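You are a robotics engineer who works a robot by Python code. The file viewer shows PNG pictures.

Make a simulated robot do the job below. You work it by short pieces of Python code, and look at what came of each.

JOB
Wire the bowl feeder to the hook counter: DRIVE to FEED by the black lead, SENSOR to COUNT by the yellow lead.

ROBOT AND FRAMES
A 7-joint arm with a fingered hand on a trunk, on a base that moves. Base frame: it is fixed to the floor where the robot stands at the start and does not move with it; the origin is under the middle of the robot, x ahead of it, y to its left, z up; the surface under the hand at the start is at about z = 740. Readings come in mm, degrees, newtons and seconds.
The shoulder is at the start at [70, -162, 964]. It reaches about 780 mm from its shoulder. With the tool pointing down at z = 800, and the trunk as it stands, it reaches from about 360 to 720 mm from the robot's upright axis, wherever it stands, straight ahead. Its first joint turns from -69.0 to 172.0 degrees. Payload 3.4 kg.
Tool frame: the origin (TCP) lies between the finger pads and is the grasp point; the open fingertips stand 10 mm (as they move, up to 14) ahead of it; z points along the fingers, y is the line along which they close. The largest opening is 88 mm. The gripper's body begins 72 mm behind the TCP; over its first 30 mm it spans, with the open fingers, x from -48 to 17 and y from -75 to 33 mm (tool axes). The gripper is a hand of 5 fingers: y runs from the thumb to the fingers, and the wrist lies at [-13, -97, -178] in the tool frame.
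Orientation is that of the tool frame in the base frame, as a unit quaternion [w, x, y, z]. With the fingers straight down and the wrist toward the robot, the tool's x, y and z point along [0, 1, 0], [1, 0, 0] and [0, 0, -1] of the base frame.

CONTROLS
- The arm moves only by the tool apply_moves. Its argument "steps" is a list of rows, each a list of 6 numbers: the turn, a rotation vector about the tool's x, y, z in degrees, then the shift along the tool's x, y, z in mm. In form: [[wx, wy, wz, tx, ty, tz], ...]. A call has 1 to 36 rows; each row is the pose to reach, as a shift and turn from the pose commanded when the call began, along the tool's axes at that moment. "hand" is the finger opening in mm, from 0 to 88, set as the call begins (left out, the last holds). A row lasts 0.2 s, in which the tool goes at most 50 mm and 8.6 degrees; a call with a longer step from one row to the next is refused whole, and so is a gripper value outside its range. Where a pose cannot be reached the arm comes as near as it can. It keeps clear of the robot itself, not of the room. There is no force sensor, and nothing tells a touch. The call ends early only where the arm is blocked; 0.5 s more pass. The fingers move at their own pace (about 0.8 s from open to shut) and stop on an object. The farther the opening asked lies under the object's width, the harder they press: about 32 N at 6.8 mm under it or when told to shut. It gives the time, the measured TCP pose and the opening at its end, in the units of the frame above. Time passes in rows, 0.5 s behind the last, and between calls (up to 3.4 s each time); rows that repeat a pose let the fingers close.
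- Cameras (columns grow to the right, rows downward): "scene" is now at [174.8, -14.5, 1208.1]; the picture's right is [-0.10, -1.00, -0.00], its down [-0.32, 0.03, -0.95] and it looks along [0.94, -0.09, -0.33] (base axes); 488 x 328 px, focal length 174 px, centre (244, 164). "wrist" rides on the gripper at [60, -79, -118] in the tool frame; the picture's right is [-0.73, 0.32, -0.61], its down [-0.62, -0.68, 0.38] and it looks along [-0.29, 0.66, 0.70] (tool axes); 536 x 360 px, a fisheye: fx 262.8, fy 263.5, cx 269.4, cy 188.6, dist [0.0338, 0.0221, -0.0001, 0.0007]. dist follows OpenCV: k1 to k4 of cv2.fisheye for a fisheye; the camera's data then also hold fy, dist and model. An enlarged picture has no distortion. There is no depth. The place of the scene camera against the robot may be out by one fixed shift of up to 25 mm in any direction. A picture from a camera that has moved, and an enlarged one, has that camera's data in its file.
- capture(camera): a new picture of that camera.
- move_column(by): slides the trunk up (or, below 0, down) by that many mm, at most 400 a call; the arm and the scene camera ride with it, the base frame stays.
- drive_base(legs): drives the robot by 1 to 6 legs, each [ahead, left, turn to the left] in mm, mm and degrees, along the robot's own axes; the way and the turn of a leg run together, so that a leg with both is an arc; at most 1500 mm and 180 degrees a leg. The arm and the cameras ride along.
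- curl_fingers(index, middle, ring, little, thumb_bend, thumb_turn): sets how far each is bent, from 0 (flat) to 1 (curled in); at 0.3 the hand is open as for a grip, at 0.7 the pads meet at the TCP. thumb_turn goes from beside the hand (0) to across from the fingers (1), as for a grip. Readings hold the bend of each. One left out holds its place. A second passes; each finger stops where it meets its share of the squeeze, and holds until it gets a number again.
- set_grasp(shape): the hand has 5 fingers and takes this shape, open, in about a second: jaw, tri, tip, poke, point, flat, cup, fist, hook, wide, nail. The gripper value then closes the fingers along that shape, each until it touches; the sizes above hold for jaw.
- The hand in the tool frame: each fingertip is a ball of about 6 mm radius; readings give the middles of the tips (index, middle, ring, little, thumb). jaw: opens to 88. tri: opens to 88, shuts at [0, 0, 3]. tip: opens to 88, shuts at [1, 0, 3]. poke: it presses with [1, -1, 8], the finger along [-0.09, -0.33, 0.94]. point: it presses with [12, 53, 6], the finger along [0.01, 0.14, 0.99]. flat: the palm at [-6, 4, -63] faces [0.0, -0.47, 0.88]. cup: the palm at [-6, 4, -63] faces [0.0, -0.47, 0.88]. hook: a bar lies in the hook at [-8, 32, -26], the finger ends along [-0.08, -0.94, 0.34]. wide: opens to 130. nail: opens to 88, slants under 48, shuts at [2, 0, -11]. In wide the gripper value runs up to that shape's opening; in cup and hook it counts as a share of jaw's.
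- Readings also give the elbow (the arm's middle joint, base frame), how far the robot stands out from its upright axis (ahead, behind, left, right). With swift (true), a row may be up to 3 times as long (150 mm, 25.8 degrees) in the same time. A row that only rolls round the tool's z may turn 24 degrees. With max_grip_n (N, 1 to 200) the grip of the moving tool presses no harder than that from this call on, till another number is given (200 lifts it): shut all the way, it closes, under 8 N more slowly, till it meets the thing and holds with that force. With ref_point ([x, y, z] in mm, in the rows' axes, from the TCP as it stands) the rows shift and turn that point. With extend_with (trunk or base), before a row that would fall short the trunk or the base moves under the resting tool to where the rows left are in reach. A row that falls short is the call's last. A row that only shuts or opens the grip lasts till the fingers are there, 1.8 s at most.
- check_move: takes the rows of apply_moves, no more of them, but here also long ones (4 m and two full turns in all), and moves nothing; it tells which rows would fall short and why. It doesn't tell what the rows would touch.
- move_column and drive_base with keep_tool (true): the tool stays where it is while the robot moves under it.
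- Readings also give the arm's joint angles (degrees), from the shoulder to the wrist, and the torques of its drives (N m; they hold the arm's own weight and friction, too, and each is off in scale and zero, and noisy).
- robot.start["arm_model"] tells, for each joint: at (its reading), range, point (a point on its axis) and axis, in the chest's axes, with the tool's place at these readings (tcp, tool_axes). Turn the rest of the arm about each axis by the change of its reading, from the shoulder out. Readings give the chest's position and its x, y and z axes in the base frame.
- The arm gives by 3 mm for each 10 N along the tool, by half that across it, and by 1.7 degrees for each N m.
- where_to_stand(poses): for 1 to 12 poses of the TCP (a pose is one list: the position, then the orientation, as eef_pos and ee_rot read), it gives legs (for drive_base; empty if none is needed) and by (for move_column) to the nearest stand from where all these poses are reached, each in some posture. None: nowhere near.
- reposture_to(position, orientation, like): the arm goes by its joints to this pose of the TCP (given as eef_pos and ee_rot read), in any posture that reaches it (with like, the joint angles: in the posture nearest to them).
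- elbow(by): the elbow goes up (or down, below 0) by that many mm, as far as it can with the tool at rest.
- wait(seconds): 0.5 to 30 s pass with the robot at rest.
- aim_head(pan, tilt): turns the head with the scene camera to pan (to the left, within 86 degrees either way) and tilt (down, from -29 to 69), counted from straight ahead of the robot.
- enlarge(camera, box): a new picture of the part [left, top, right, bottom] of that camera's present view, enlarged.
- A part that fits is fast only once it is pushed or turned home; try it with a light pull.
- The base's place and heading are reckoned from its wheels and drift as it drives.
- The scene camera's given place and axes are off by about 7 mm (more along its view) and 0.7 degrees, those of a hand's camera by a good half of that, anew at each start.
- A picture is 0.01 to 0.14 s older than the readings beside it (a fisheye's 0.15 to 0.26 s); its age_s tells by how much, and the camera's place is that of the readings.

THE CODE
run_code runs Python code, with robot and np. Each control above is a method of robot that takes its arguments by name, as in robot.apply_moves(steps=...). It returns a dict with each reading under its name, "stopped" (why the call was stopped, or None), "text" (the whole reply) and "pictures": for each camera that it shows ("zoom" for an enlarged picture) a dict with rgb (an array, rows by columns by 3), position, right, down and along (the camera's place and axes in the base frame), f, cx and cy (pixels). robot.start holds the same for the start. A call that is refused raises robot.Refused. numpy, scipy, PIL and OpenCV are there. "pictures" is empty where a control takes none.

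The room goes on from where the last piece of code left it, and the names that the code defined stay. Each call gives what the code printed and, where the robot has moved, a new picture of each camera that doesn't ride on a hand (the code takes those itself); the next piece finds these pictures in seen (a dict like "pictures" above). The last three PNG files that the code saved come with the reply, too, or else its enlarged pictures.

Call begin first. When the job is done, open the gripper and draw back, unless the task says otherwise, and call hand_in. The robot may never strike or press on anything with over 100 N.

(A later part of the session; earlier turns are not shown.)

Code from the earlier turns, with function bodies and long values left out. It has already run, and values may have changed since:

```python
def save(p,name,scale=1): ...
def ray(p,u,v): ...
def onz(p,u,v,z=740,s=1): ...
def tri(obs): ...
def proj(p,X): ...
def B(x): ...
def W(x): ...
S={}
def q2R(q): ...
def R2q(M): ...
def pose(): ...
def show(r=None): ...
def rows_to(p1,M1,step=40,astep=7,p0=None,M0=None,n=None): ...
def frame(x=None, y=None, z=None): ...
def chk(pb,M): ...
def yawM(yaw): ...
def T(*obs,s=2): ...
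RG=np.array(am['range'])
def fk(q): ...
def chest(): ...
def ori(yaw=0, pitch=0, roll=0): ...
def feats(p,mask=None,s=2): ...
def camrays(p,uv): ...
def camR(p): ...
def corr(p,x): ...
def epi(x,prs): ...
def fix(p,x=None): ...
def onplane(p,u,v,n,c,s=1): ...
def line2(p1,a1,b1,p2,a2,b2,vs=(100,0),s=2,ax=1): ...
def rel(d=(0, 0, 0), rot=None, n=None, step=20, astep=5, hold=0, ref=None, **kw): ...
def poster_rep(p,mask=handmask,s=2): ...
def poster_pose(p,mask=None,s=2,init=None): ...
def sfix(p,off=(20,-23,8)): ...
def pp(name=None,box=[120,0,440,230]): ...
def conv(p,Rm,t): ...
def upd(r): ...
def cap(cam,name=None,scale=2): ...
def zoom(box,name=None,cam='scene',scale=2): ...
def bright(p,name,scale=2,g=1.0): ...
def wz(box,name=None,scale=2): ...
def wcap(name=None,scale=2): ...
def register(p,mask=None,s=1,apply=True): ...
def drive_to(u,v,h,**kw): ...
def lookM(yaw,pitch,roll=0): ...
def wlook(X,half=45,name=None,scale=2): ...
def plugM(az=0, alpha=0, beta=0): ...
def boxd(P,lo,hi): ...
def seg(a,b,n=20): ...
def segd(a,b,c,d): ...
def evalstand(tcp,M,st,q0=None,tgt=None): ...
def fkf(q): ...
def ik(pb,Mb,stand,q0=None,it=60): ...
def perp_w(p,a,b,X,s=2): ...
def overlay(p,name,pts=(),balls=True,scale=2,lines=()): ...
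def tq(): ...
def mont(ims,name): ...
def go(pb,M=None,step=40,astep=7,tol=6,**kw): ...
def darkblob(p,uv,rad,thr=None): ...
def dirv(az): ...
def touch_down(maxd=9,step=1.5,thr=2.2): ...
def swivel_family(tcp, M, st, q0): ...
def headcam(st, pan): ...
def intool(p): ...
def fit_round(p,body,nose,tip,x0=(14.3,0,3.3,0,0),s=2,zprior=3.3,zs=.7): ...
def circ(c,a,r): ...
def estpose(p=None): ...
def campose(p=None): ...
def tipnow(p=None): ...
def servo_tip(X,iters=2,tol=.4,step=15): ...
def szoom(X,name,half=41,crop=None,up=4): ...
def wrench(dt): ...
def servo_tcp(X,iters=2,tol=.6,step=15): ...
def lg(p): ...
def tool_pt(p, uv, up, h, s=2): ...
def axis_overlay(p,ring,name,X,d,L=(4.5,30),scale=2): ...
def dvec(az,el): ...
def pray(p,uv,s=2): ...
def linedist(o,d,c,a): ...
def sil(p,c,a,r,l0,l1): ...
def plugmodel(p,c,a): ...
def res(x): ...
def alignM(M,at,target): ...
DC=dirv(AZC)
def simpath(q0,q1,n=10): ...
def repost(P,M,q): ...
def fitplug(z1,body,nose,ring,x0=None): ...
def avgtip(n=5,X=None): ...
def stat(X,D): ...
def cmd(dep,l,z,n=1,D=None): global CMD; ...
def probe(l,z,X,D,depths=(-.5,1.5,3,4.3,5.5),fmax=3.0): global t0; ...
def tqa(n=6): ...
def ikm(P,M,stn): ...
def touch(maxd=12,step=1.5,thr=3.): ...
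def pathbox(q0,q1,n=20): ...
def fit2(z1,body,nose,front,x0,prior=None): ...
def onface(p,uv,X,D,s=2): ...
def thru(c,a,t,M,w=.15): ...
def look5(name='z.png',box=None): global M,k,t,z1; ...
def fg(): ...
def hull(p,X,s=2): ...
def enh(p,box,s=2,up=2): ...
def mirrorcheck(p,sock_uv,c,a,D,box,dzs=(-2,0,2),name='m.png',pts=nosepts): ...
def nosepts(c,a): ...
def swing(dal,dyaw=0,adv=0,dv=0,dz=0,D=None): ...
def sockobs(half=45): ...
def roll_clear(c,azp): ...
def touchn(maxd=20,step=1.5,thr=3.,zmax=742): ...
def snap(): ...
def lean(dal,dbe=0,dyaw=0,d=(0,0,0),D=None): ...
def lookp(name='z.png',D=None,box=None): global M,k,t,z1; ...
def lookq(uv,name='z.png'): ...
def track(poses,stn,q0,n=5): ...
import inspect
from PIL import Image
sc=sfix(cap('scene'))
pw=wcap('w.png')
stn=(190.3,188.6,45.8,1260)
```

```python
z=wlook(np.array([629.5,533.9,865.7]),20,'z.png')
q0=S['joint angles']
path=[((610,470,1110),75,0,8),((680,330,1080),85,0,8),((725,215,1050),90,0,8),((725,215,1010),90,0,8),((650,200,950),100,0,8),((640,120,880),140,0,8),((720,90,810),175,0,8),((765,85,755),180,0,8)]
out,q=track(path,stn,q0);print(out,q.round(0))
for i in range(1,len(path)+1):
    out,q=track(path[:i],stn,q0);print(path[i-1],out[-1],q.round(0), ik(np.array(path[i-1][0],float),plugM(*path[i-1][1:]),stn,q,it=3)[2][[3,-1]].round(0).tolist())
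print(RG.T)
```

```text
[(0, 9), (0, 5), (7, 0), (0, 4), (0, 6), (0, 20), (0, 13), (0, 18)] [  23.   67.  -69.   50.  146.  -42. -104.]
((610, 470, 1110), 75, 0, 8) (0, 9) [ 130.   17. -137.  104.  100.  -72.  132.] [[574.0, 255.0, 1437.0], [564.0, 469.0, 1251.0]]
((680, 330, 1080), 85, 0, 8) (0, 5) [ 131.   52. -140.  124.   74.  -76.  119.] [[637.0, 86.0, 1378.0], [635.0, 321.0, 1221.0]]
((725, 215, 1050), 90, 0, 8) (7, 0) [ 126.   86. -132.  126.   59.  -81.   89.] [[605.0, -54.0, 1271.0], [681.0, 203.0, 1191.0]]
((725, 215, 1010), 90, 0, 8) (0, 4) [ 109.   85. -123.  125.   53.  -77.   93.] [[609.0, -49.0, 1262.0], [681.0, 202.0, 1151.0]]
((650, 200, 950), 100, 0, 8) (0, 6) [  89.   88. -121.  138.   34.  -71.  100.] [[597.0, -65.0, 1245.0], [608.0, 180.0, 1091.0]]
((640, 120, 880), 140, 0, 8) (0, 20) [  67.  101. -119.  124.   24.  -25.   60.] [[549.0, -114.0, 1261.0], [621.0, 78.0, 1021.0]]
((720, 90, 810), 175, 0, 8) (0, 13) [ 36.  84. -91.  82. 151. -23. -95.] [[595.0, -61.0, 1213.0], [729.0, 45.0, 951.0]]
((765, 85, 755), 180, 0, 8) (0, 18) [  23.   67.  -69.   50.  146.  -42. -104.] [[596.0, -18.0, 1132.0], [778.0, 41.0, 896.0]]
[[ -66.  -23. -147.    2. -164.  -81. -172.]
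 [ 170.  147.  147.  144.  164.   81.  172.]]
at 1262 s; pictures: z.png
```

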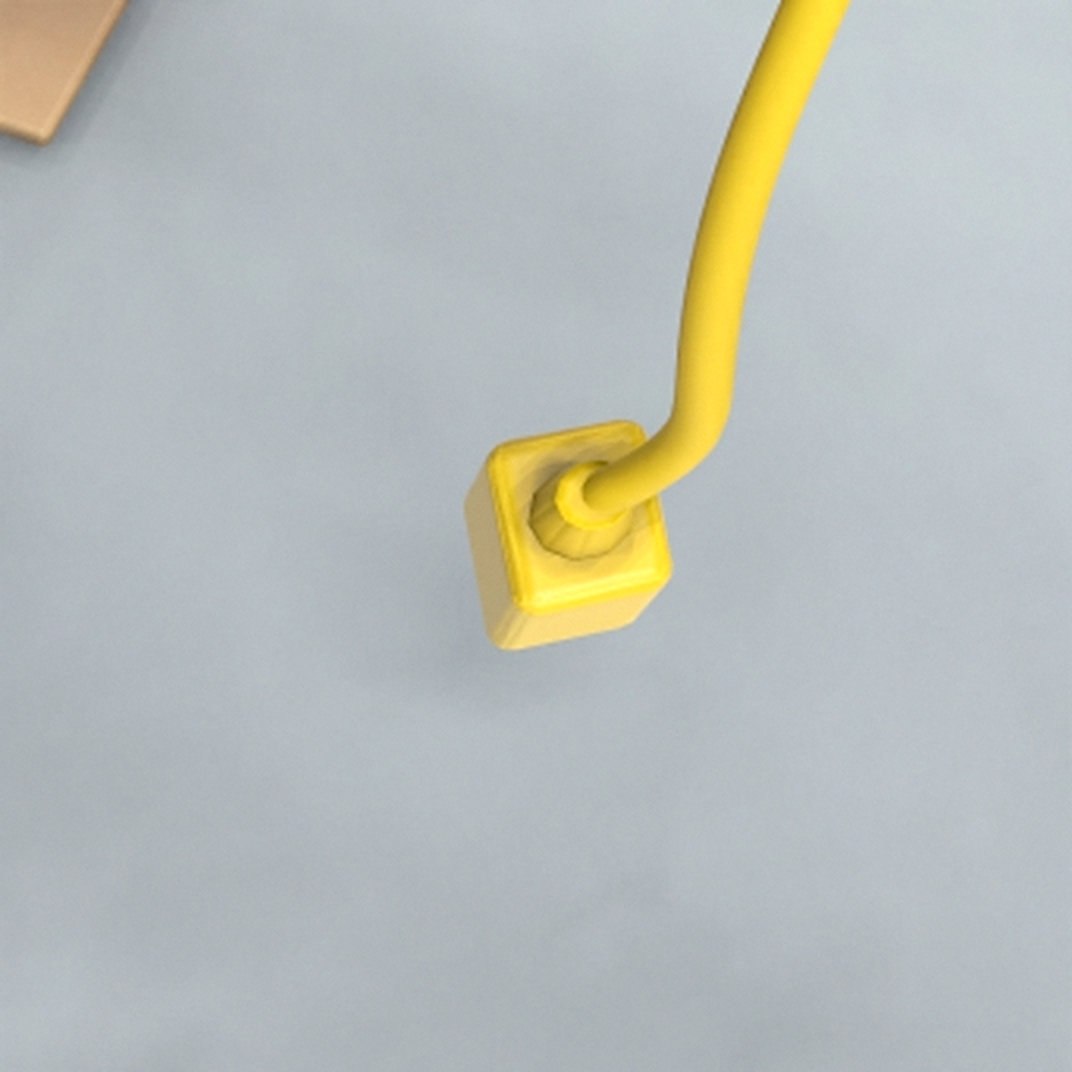

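```python
c=[onz(z,*uv,880,2) for uv in [(490,450),(525,612),(672,578),(638,420)]]
print([(c[(i+1)%4]-c[i]).round(1) for i in range(4)])
go((670,340,1070),plugM(85,0,14),step=18);show()
go((712,225,1045),plugM(92,0,16),step=18);show()
upd(robot.wait(seconds=1.5))
pw=wcap('w.png')
```

```text
[array([-10.7,  -7.4,   0. ]), array([ 5.8, -8.4,  0. ]), array([10.7,  7.3,  0. ]), array([-5.8,  8.5,  0. ])]
t 1264.1 tcp(bench) [ 669.2  339.9 1071.2] x [ 0.09  1.   -0.  ] y [ 0.97 -0.09 -0.24] z [-0.24  0.02 -0.97] w 5.1 stopped None
  joints [130.3, 49.3, -141.5, 120.9, 80.4, -71.5, 116.9] elbow [ 636.    98.5 1385.1] robot [190.4 188.6] 45.79 chest z 1261.4999999999998
t 1266.5 tcp(bench) [ 714.1  224.3 1046.5] x [-0.04  1.    0.  ] y [ 0.96  0.04 -0.28] z [-0.28 -0.01 -0.96] w 5.1 stopped None
  joints [129.1, 82.4, -135.8, 122.5, 69.1, -79.2, 85.3] elbow [ 611.4  -42.1 1283.1] robot [190.3 188.6] 45.79 chest z 1259.1999999999998
at 1270 s; pictures: scene, w.png
```

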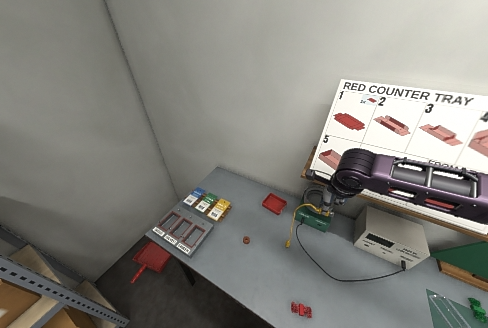

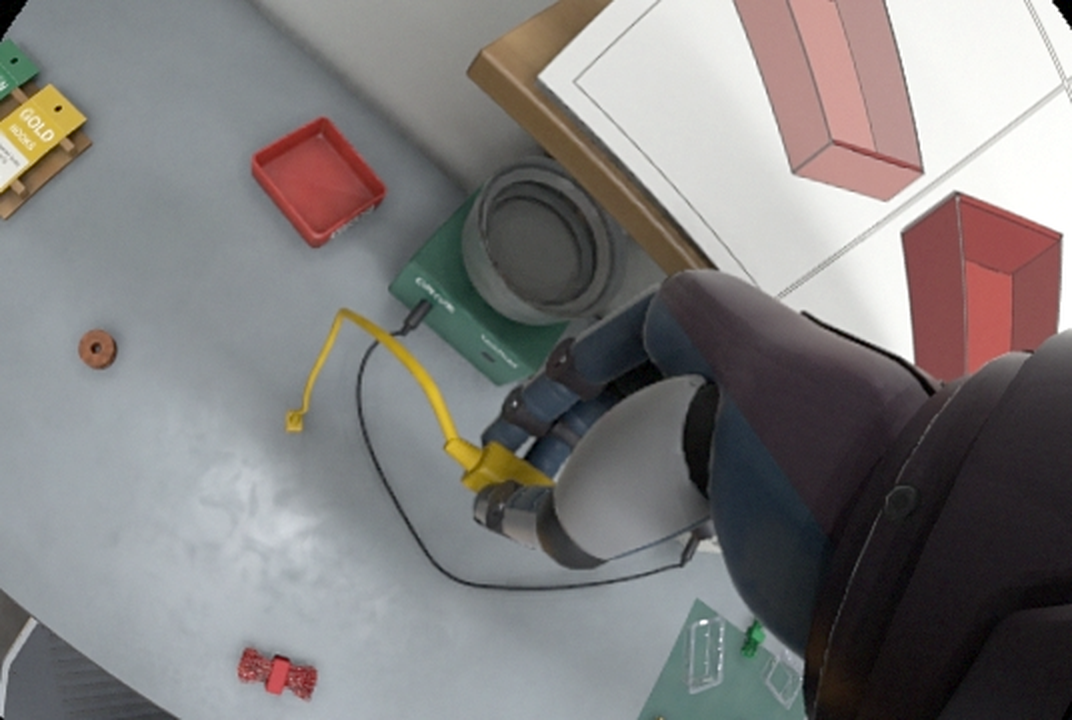

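```python
sc=sfix(cap('scene'))
print(T((sc,288*2,244*2),(pw,293,421)))
go((716,225,1008),plugM(92,0,16),step=8)
pw=wcap('w1.png')
go((668,238,975),plugM(95,0,16),step=8);show()
pw=wcap('w.png')
```

```text
(array([714.6, 291.4, 789. ]), [4.4, 4.4])
t 1276.1 tcp(bench) [669.  238.  974.7] x [-0.08  1.    0.  ] y [ 0.96  0.08 -0.28] z [-0.28 -0.02 -0.96] w 5.6 stopped None
  joints [114.2, 78.4, -135.7, 129.3, 57.4, -72.2, 99.3] elbow [ 626.8  -22.2 1269. ] robot [190.3 188.6] 45.79 chest z 1251.7999999999997
at 1277 s; pictures: scene, w1.png, w.png
```

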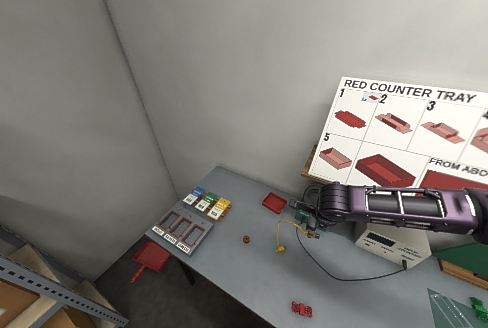

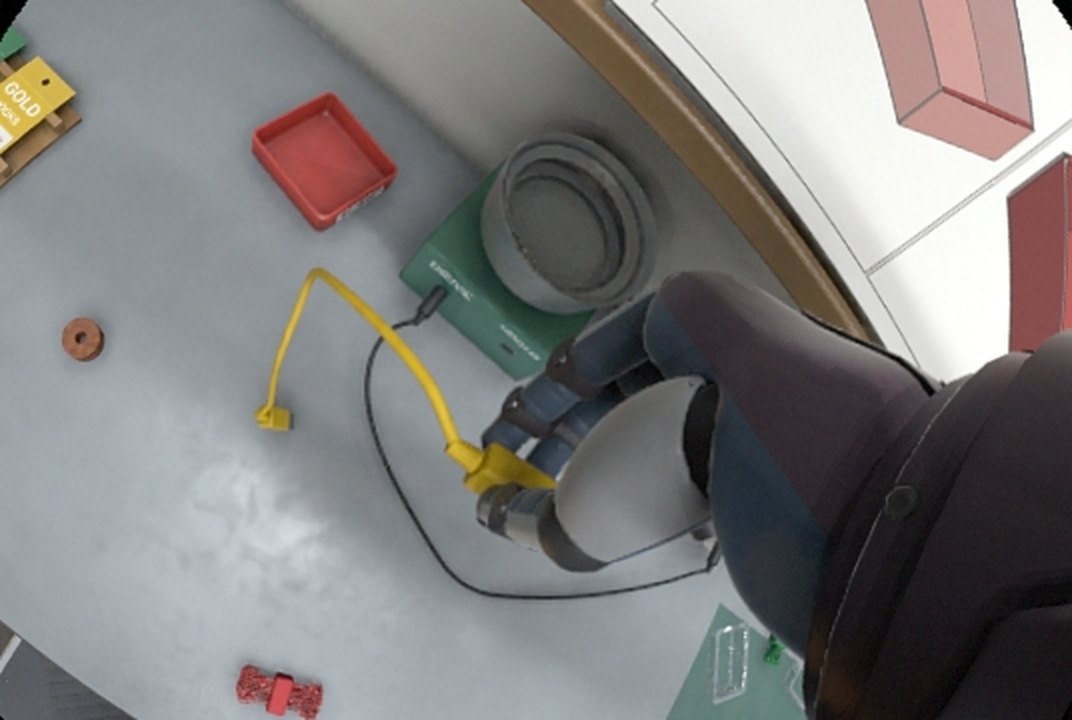

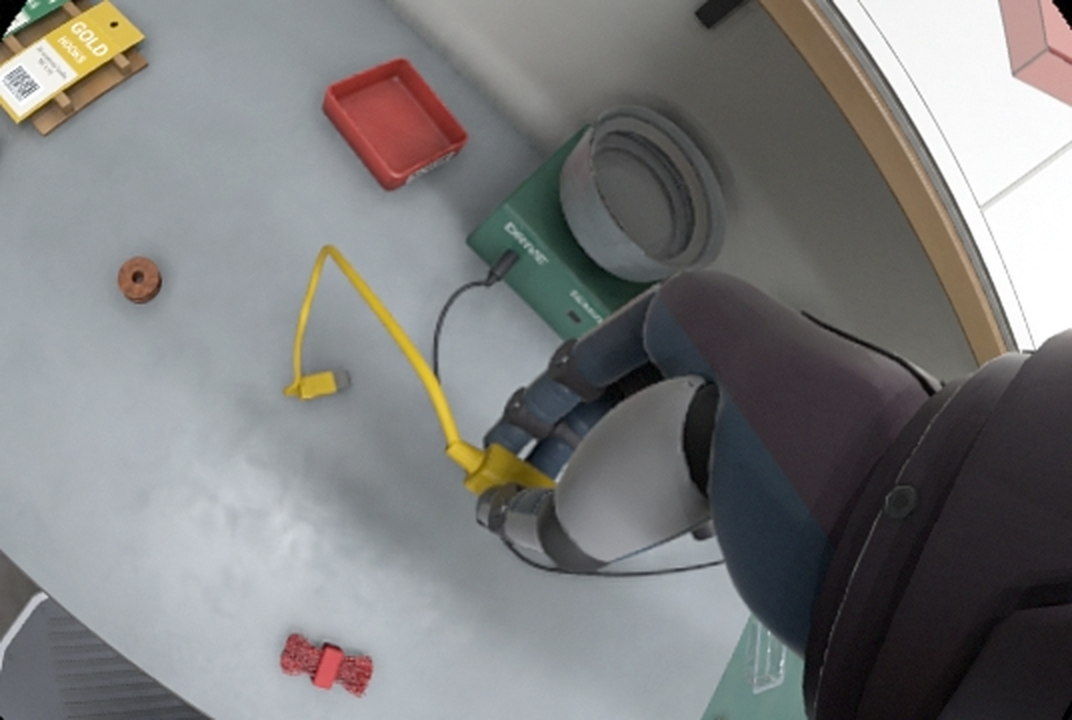

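```python
go((650,190,925),plugM(115,0,14),step=10)
go((655,120,875),plugM(145,0,12),step=10);show()
pw=wcap('w.png');sc=sfix(cap('scene'));save(sc,'s.png',2)
```

```text
t 1281.4 tcp(bench) [655.3 121.1 874.6] x [-0.82  0.58  0.  ] y [ 0.56  0.8  -0.2 ] z [-0.12 -0.16 -0.98] w 5.2 stopped None
  joints [86.5, 100.3, -131.8, 118.7, 47.9, -27.9, 31.5] elbow [ 551.7 -113.1 1241.1] robot [190.3 188.6] 45.79 chest z 1259.7999999999997
at 1282 s; pictures: scene, w.png, s.png
```

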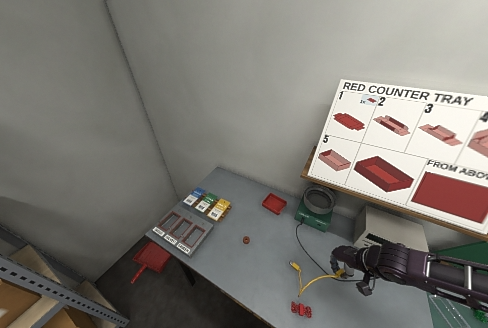

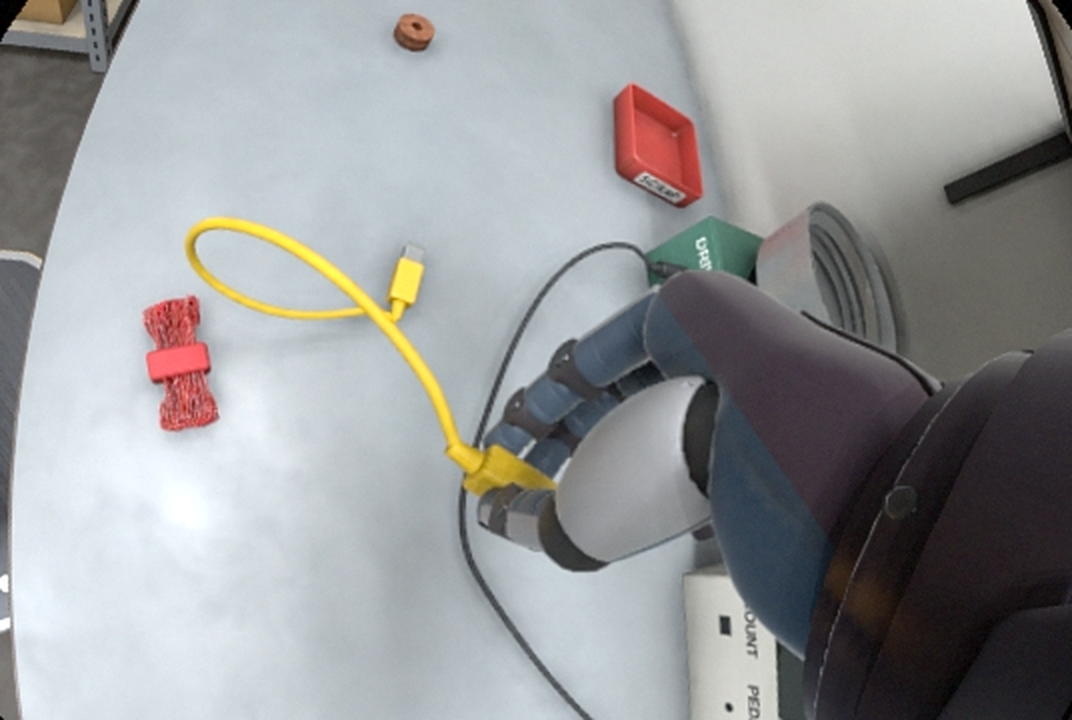

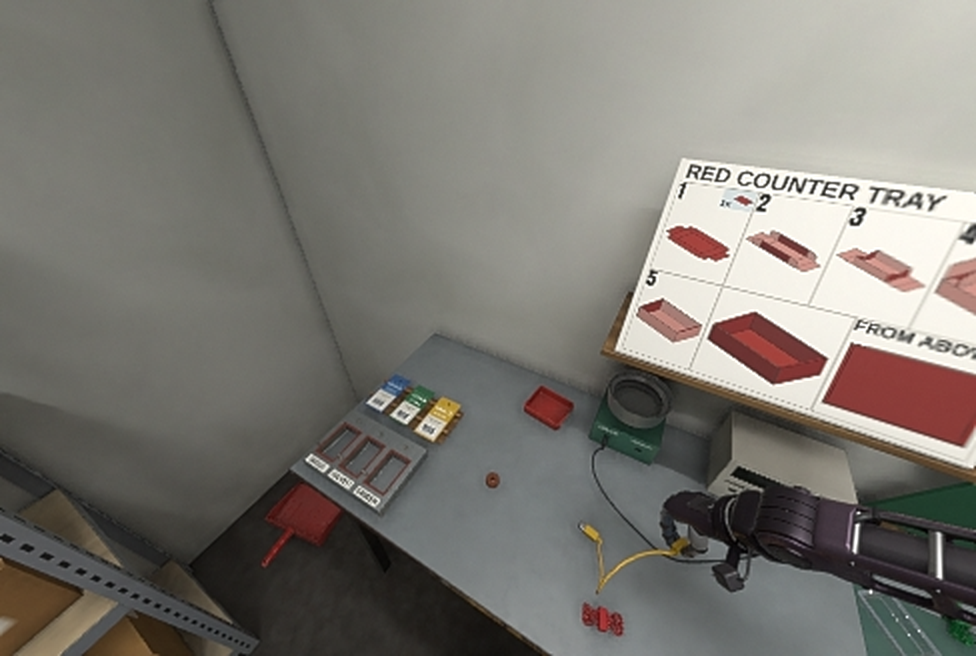

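```python
go((720,90,825),plugM(170,0,10),step=10)
go((768,88,785),plugM(180,0,8),step=10);show()
pw=wcap('w.png');sc=sfix(cap('scene'));save(sc,'s.png',2)
```

```text
t 1286.7 tcp(bench) [767.8  88.5 786. ] x [-1.  0. -0.] y [ 0.    0.99 -0.13] z [ 0.   -0.13 -0.99] w 5.6 stopped None
  joints [49.3, 74.3, -106.8, 60.8, 164.7, -35.9, -109.8] elbow [ 616.4  -17.6 1177.8] robot [190.3 188.6] 45.79 chest z 1257.4999999999998
at 1287 s; pictures: scene, w.png, s.png
```

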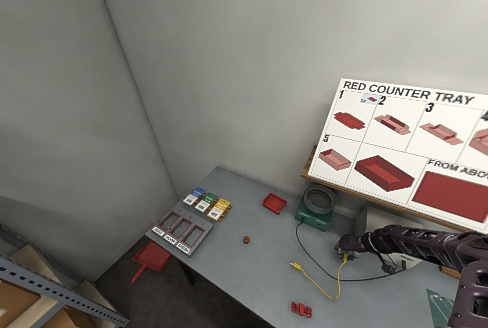

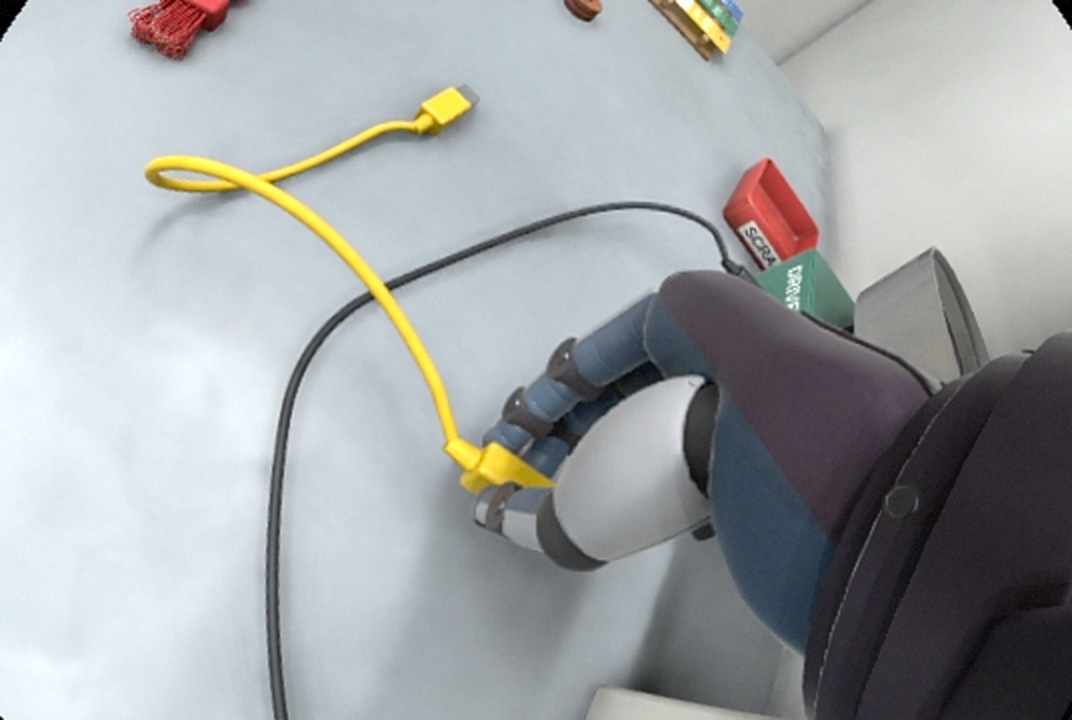

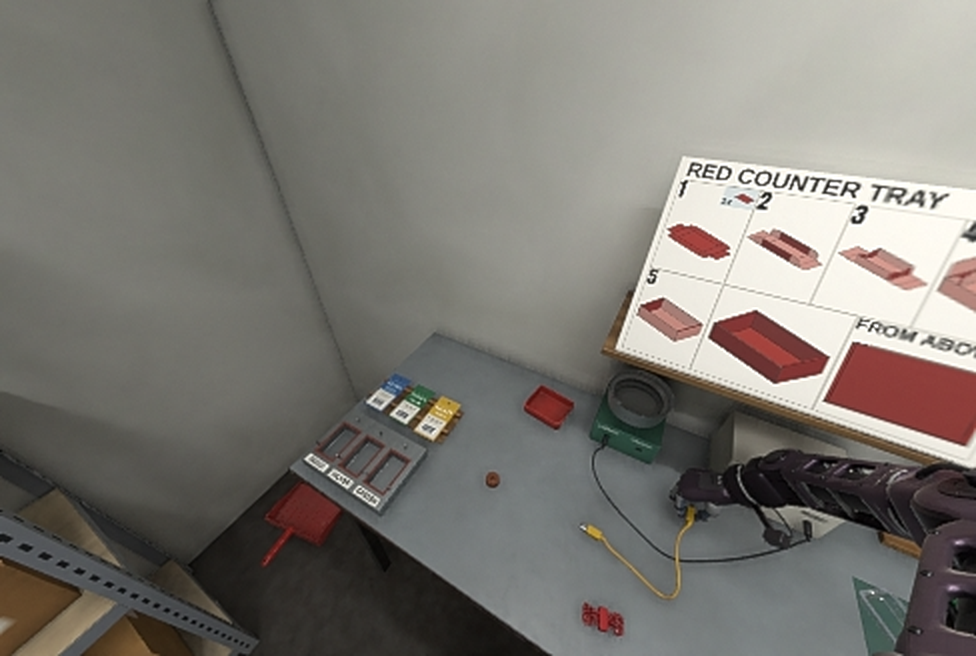

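```python
go((768,88,760),plugM(180,0,8),step=8)
touch(maxd=10,step=1.5,thr=2.5)
z=wz([205,180,305,280],'z1.png')
rel((0,0,0),n=1,hold=2,hand=32)
z=wz([205,180,305,280],'z.png');show();fg()
pw=wcap('w.png')
```

```text
[(758.2, 0.2), (757.8, -0.1), (754.4, -0.3), (753.8, 1.5), (753.3, 3.9)]
t 1293.0 tcp(bench) [768.   89.5 754.6] x [-1. -0.  0.] y [-0.01  0.99 -0.14] z [-0.   -0.14 -0.99] w 32.4 stopped None
  joints [32.4, 67.1, -85.5, 49.2, 157.2, -40.5, -109.3] elbow [ 603.9   -6.7 1140.4] robot [190.4 188.7] 45.79 chest z 1260.7999999999997
[7.7, 24.4, 4.4] [-8.8, 22.7, 3.3] [0.3, -22.5, 2.9] 32.4 [32.4, 67.1, -85.5, 49.2, 157.2, -40.5, -109.3]
at 1293 s; pictures: scene, z1.png, z.png, w.png
```

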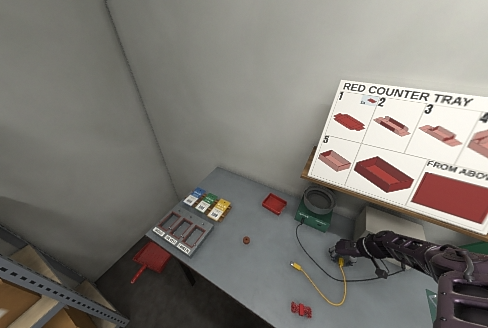

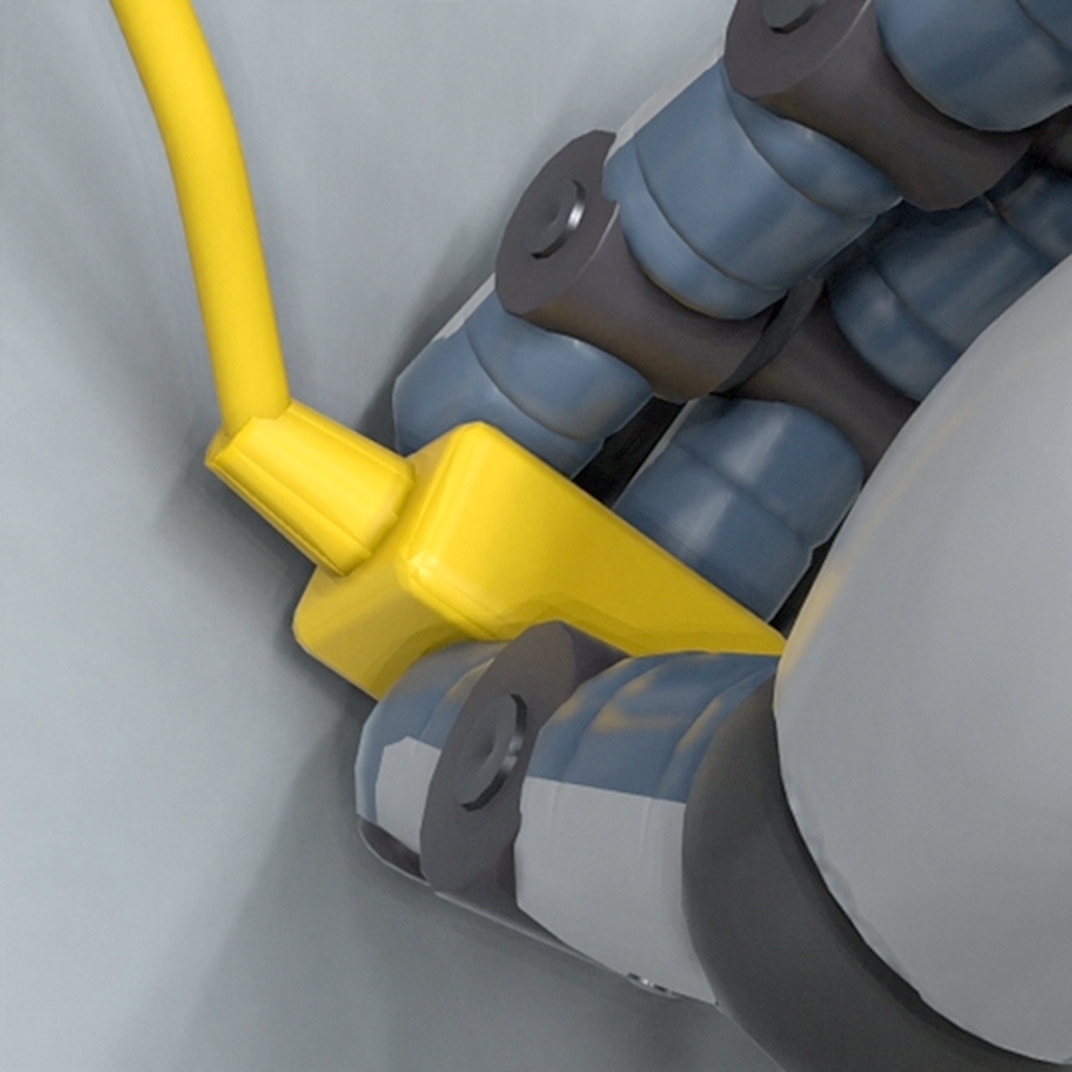

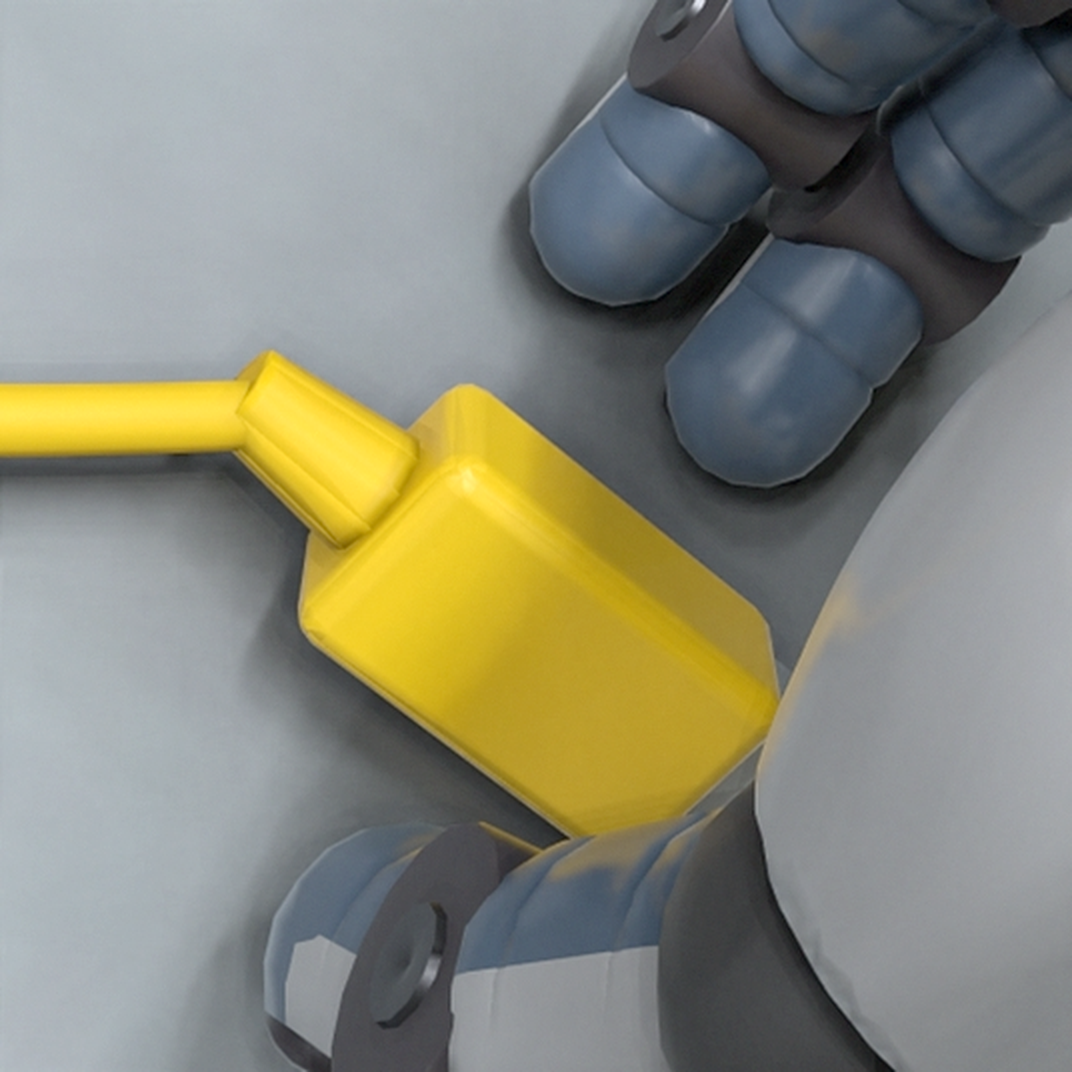

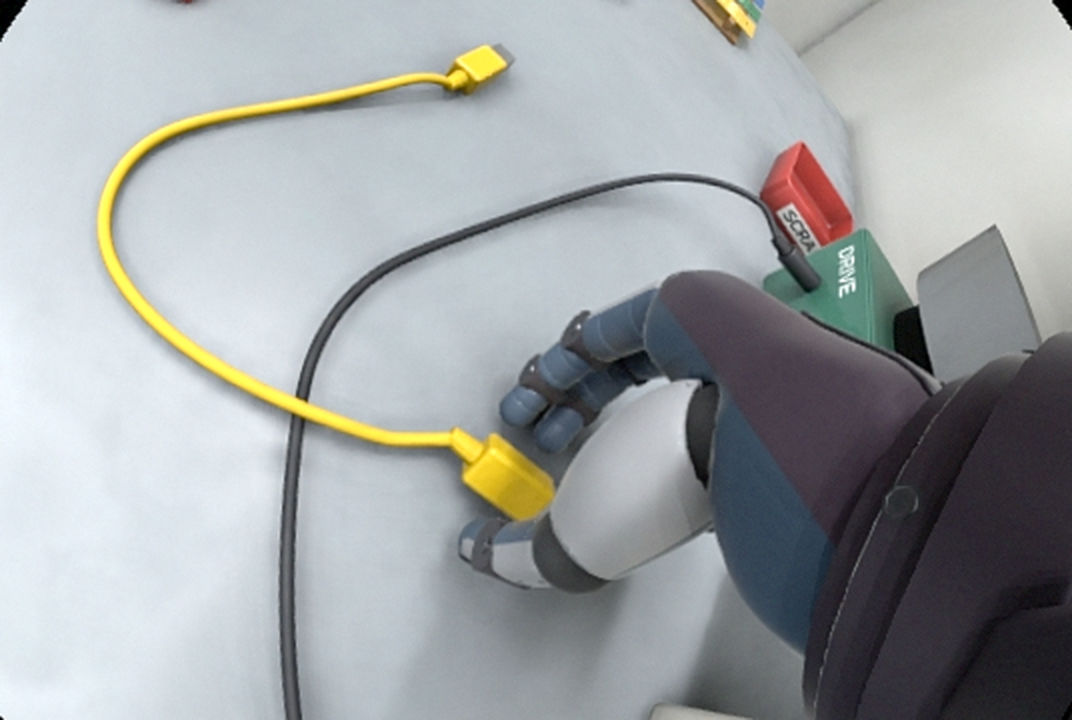

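```python
rel((0,0,40),step=15)
go((700,110,900),plugM(150,0,10),step=25);show()
pA=wcap('w.png')
stn2=(185,315,45,1230)
for P,az,al,be in [((775,85,740),-10,0,0),((790,40,775),0,0,0),((845,17,770),1,0,0),((845,17,775),1,22,0),((845,17,775),1,22,8),((845,17,770),1,0,8)]:
    for stn_ in [stn2,(185,370,45,1230),(185,340,40,1200),(185,340,55,1230)]:
        r=ikm(P,plugM(az,al,be),stn_);print(P,az,al,be,stn_,r[0].round(0),round(r[1],1),round(r[3]))
    print()
```

```text
t 1296.8 tcp(bench) [701.3 110.  898.1] x [-0.87  0.5   0.01] y [ 0.49  0.85 -0.17] z [-0.09 -0.14 -0.99] w 31.1 stopped None
  joints [26.7, 99.9, -74.2, 110.3, 78.9, -15.8, 3.5] elbow [ 572.6  -92.  1286.5] robot [190.3 188.6] 45.79 chest z 1257.5999999999997
(775, 85, 740) -10 0 0 (185, 315, 45, 1230) [  54.   63. -119.   52.   88.  -60.  146.] 0.0 21
(775, 85, 740) -10 0 0 (185, 370, 45, 1230) [  49.   65. -118.   46.   92.  -55.  138.] 0.0 26
(775, 85, 740) -10 0 0 (185, 340, 40, 1200) [  65.   64. -125.   58.   85.  -63.  146.] 0.0 18
(775, 85, 740) -10 0 0 (185, 340, 55, 1230) [  40.   72. -116.   50.   98.  -50.  141.] 0.0 31

(790, 40, 775) 0 0 0 (185, 315, 45, 1230) [  57.   73. -118.   59.   78.  -57.  139.] 0.0 24
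(790, 40, 775) 0 0 0 (185, 370, 45, 1230) [  50.   74. -117.   51.   84.  -50.  130.] 0.0 30
(790, 40, 775) 0 0 0 (185, 340, 40, 1200) [  67.   74. -122.   63.   75.  -61.  136.] 0.0 20
(790, 40, 775) 0 0 0 (185, 340, 55, 1230) [ 25.  81. -96.  55.  87. -47. 133.] 0.0 34

(845, 17, 770) 1 0 0 (185, 315, 45, 1230) [ 36.  54. -58.  12.  57. -60. 103.] 3.3 10
(845, 17, 770) 1 0 0 (185, 370, 45, 1230) [ 32.  56. -46.   8.  51. -57.  95.] 20.7 6
(845, 17, 770) 1 0 0 (185, 340, 40, 1200) [ 48.  58. -91.  22.  76. -61. 106.] 0.0 20
(845, 17, 770) 1 0 0 (185, 340, 55, 1230) [ 23.  67. -98.  20. 110. -48. 104.] 14.4 18

(845, 17, 775) 1 22 0 (185, 315, 45, 1230) [ 10.  71. -52.  56.  41. -54. 153.] 0.0 19
(845, 17, 775) 1 22 0 (185, 370, 45, 1230) [  8.  71. -54.  46.  48. -44. 146.] 0.0 26
(845, 17, 775) 1 22 0 (185, 340, 40, 1200) [ 16.  73. -53.  60.  41. -57. 148.] 0.0 24
(845, 17, 775) 1 22 0 (185, 340, 55, 1230) [-10.  77. -53.  51.  57. -38. 158.] 0.0 14

(845, 17, 775) 1 22 8 (185, 315, 45, 1230) [  7.  74. -51.  56.  51. -46. 149.] 0.0 23
(845, 17, 775) 1 22 8 (185, 370, 45, 1230) [  6.  73. -53.  44.  62. -37. 137.] 0.0 35
(845, 17, 775) 1 22 8 (185, 340, 40, 1200) [ 14.  76. -52.  60.  51. -50. 144.] 0.0 28
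(845, 17, 775) 1 22 8 (185, 340, 55, 1230) [-32.  71. -13.  49.  58. -38. 141.] 0.0 31

(845, 17, 770) 1 0 8 (185, 315, 45, 1230) [ 39.  58. -85.  13.  91. -55.  97.] 4.7 11
(845, 17, 770) 1 0 8 (185, 370, 45, 1230) [ 32.  64. -86.  17.  99. -51.  94.] 25.1 15
(845, 17, 770) 1 0 8 (185, 340, 40, 1200) [  51.   57. -114.   12.  110.  -56.   92.] 0.4 10
(845, 17, 770) 1 0 8 (185, 340, 55, 1230) [ 18.  71. -90.  23. 118. -46.  95.] 18.1 21
at 1297 s; pictures: scene, w.png
```

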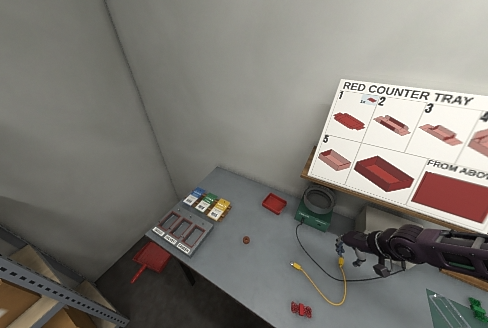

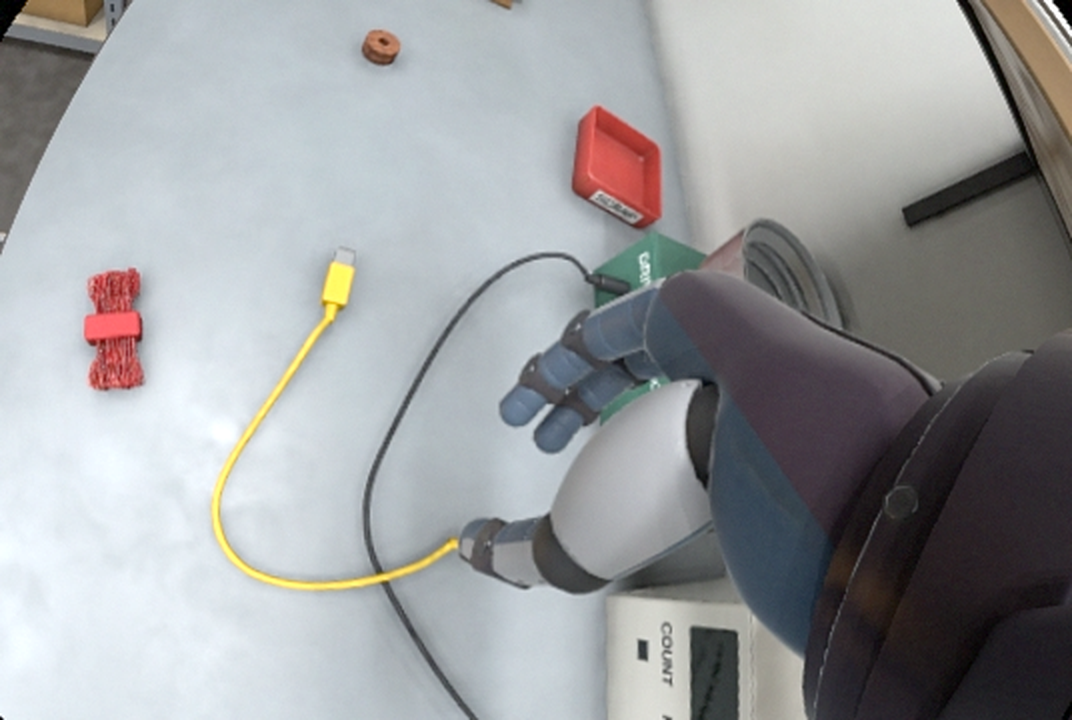

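```python
go((640,200,930),plugM(110,0,10),step=30)
drive_to(185,335,43);show()
x,y,h=S['robot x, y, heading'];stn=(x,y,h,S['chest position'][2])
P1=np.array([720,90,850.]);M1=plugM(0,15,0)
r=ikm(P1,M1,stn);print(r[0].round(0),r[1],r[3])
q0=np.array(S['joint angles']);A=pathbox(q0,r[0])
path=[(pose()[0],107,0,10),((680,200,900),50,8,5),((720,90,850),0,15,0),((770,85,755),-10,15,0),((800,20,785),1,15,0),((852,17,785),1,15,0)]
for i in range(1,len(path)+1):
    out,q=track(path[:i],stn,q0);print(path[i-1],out[-1],q.round(0))
```

```text
t 1301.4 tcp(bench) [635.4 322.  931.1] x [-0.3   0.96  0.  ] y [ 0.94  0.29 -0.17] z [-0.16 -0.05 -0.99] w 31.1 stopped None
  joints [41.7, 89.0, -77.2, 136.3, 32.5, -64.5, 91.2] elbow [ 573.1   55.6 1238.8] robot [180.6 336.9] 43.19 chest z 1258.3999999999999
[ -3.  87. -49. 101.  44. -72. 172.] 14.79334501443109 0.0
tcp [635.  84. 848.] [722. 323. 931.]
wrist [601. 147. 975.] [ 677.  299. 1074.]
elbow [ 567.   49. 1222.] [ 575.   55. 1238.]
cam [564. 164. 981.] [ 750.  364. 1066.]
(array([635.4, 322. , 931.1]), 107, 0, 10) (0, 9) [ 41.  90. -77. 135.  33. -62.  91.]
((680, 200, 900), 50, 8, 5) (0, 15) [ 35.  96. -85. 126.  27. -66. 146.]
((720, 90, 850), 0, 15, 0) (22, 0) [ 34.  88. -87. 101.  45. -71. 172.]
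((770, 85, 755), -10, 15, 0) (0, 7) [ 25.  66. -75.  62.  51. -65. 165.]
((800, 20, 785), 1, 15, 0) (0, 20) [ 19.  73. -72.  59.  51. -52. 152.]
((852, 17, 785), 1, 15, 0) (0, 27) [ 29.  60. -68.  29.  57. -48. 128.]
at 1301 s; pictures: scene
```

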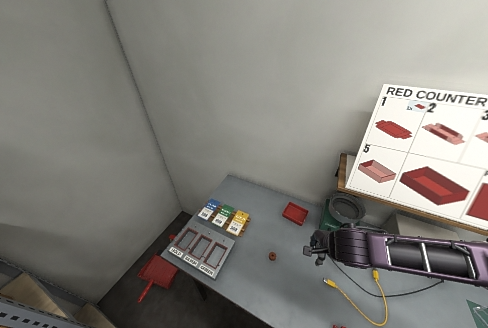

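```python
tests=[((740,70,810),0,15,0),((770,85,755),-12,15,0),((760,0,790),1,15,0),((800,17,785),1,15,0),((855,17,785),1,15,0),((855,17,785),1,22,0)]
for stn_ in [(181,337,43,1258),(181,380,43,1258),(181,380,43,1200),(170,380,50,1230),(181,400,43,1220),(181,400,35,1220),(150,360,43,1220)]:
    print(stn_,[(round(r[1]),round(r[3]),int(r[0][3]),int(r[0][6])) for r in [ikm(P,plugM(az,al,be),stn_) for P,az,al,be in tests]])
```

```text
(181, 337, 43, 1258) [(0, 4, 87, 167), (0, 10, 60, 161), (0, 13, 70, 159), (0, 23, 58, 148), (0, 24, 25, 124), (0, 30, 38, 141)]
(181, 380, 43, 1258) [(0, 4, 83, 167), (0, 14, 56, 158), (0, 16, 63, 155), (0, 29, 50, 142), (11, 17, 19, 117), (0, 19, 21, 127)]
(181, 380, 43, 1200) [(0, 7, 94, 165), (0, 10, 72, 162), (0, 12, 76, 159), (0, 24, 66, 147), (0, 35, 41, 129), (0, 31, 49, 140)]
(170, 380, 50, 1230) [(0, 0, 85, 128), (0, 10, 61, 161), (0, 15, 65, 157), (0, 26, 53, 145), (5, 10, 11, 107), (0, 27, 29, 131)]
(181, 400, 43, 1220) [(0, 4, 88, 167), (0, 12, 65, 159), (0, 20, 69, 148), (0, 29, 57, 143), (0, 21, 22, 113), (0, 35, 37, 133)]
(181, 400, 35, 1220) [(0, 14, 88, 158), (0, 11, 63, 160), (0, 25, 69, 147), (0, 29, 57, 142), (0, 18, 20, 111), (0, 35, 36, 136)]
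(150, 360, 43, 1220) [(0, 10, 84, 161), (0, 12, 58, 155), (0, 22, 66, 150), (0, 29, 52, 142), (11, 17, 19, 112), (0, 23, 24, 125)]
at 1301 s; pictures: none, as the robot has not moved
```

```python
drive_to(181,378,39)
upd(robot.move_column(by=-40));show()
go((690,190,880),plugM(50,8,5),step=25);show()
go((745,50,810),plugM(1.3,15,0),step=20);show()
upd(robot.aim_head(pan=-65,tilt=45))
pA=wcap('w.png')
```

```text
t 1304.1 tcp(bench) [633.1 331.3 892.6] x [-0.22  0.97  0.  ] y [ 0.96  0.22 -0.17] z [-0.17 -0.03 -0.98] w 31.1 stopped None
  joints [38.8, 88.9, -74.3, 136.2, 32.5, -64.5, 91.1] elbow [ 554.1   68.7 1196.8] robot [182.3 375.6] 38.49 chest z 1220.2999999999997
t 1306.3 tcp(bench) [690.  189.1 878.2] x [0.64 0.75 0.14] y [ 0.76 -0.64 -0.08] z [ 0.03  0.16 -0.99] w 31.1 stopped None
  joints [36.6, 100.8, -82.7, 125.7, 29.4, -61.7, 138.0] elbow [ 519.2   44.1 1240.5] robot [182.3 375.6] 38.49 chest z 1214.3999999999999
t 1308.6 tcp(bench) [744.2  51.3 811.6] x [0.97 0.02 0.26] y [ 0.02 -1.   -0.  ] z [ 0.26  0.01 -0.97] w 31.1 stopped None
  joints [34.1, 89.5, -86.8, 91.5, 45.5, -62.1, 164.3] elbow [ 546.8   62.8 1186.4] robot [182.3 375.6] 38.49 chest z 1214.3999999999999
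at 1311 s; pictures: scene, w.png
```

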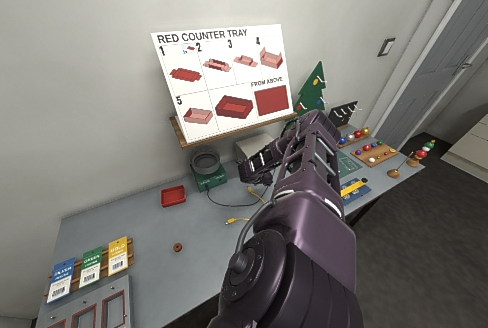

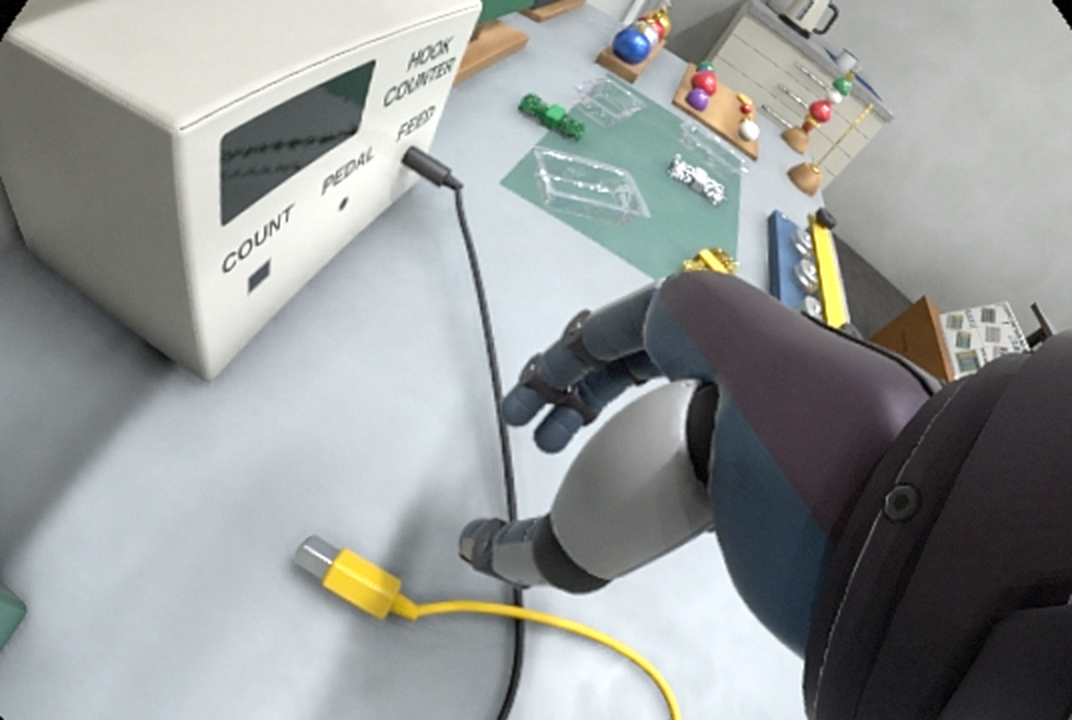

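```python
SC=np.array([866.5,17.5,781]);M15=plugM(1.3,15,0)
SC=onface(pA,(259,277),SC,DC);print(SC)
Yp=onz(pA,350,580,750,2);print(Yp)
sA=wlook(SC,20);yA=wlook(Yp,45,'ya.png')
go((745,-45,795),M15,step=20);sB=wlook(SC,20)
go((795,0,800),M15,step=20);sC=wlook(SC,20)
go((770,90,790),M15,step=20);sD=wlook(SC,20);yB=wlook(Yp,45,'yb.png')
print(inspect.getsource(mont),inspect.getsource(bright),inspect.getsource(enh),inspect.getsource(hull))
print(sA['rgb'].shape)
Image.fromarray(np.vstack([np.hstack([sA['rgb'],sB['rgb']]),np.hstack([sC['rgb'],sD['rgb']])])).save('m.png')
```

```text
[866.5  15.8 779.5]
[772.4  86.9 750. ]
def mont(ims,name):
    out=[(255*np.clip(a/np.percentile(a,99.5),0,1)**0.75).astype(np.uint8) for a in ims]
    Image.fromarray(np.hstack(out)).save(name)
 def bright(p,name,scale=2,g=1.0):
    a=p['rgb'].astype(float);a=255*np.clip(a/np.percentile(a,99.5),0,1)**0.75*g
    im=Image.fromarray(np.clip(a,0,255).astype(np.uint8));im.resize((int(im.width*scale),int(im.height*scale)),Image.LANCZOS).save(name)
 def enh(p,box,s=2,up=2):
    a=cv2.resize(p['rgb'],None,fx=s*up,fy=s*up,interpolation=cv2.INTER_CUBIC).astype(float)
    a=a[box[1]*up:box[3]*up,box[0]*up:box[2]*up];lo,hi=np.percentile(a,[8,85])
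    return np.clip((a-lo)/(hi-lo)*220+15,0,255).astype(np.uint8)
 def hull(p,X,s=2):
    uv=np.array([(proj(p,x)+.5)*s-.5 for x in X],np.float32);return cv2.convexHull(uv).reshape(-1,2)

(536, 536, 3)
at 1315 s; pictures: scene, ya.png, yb.png, m.png
```

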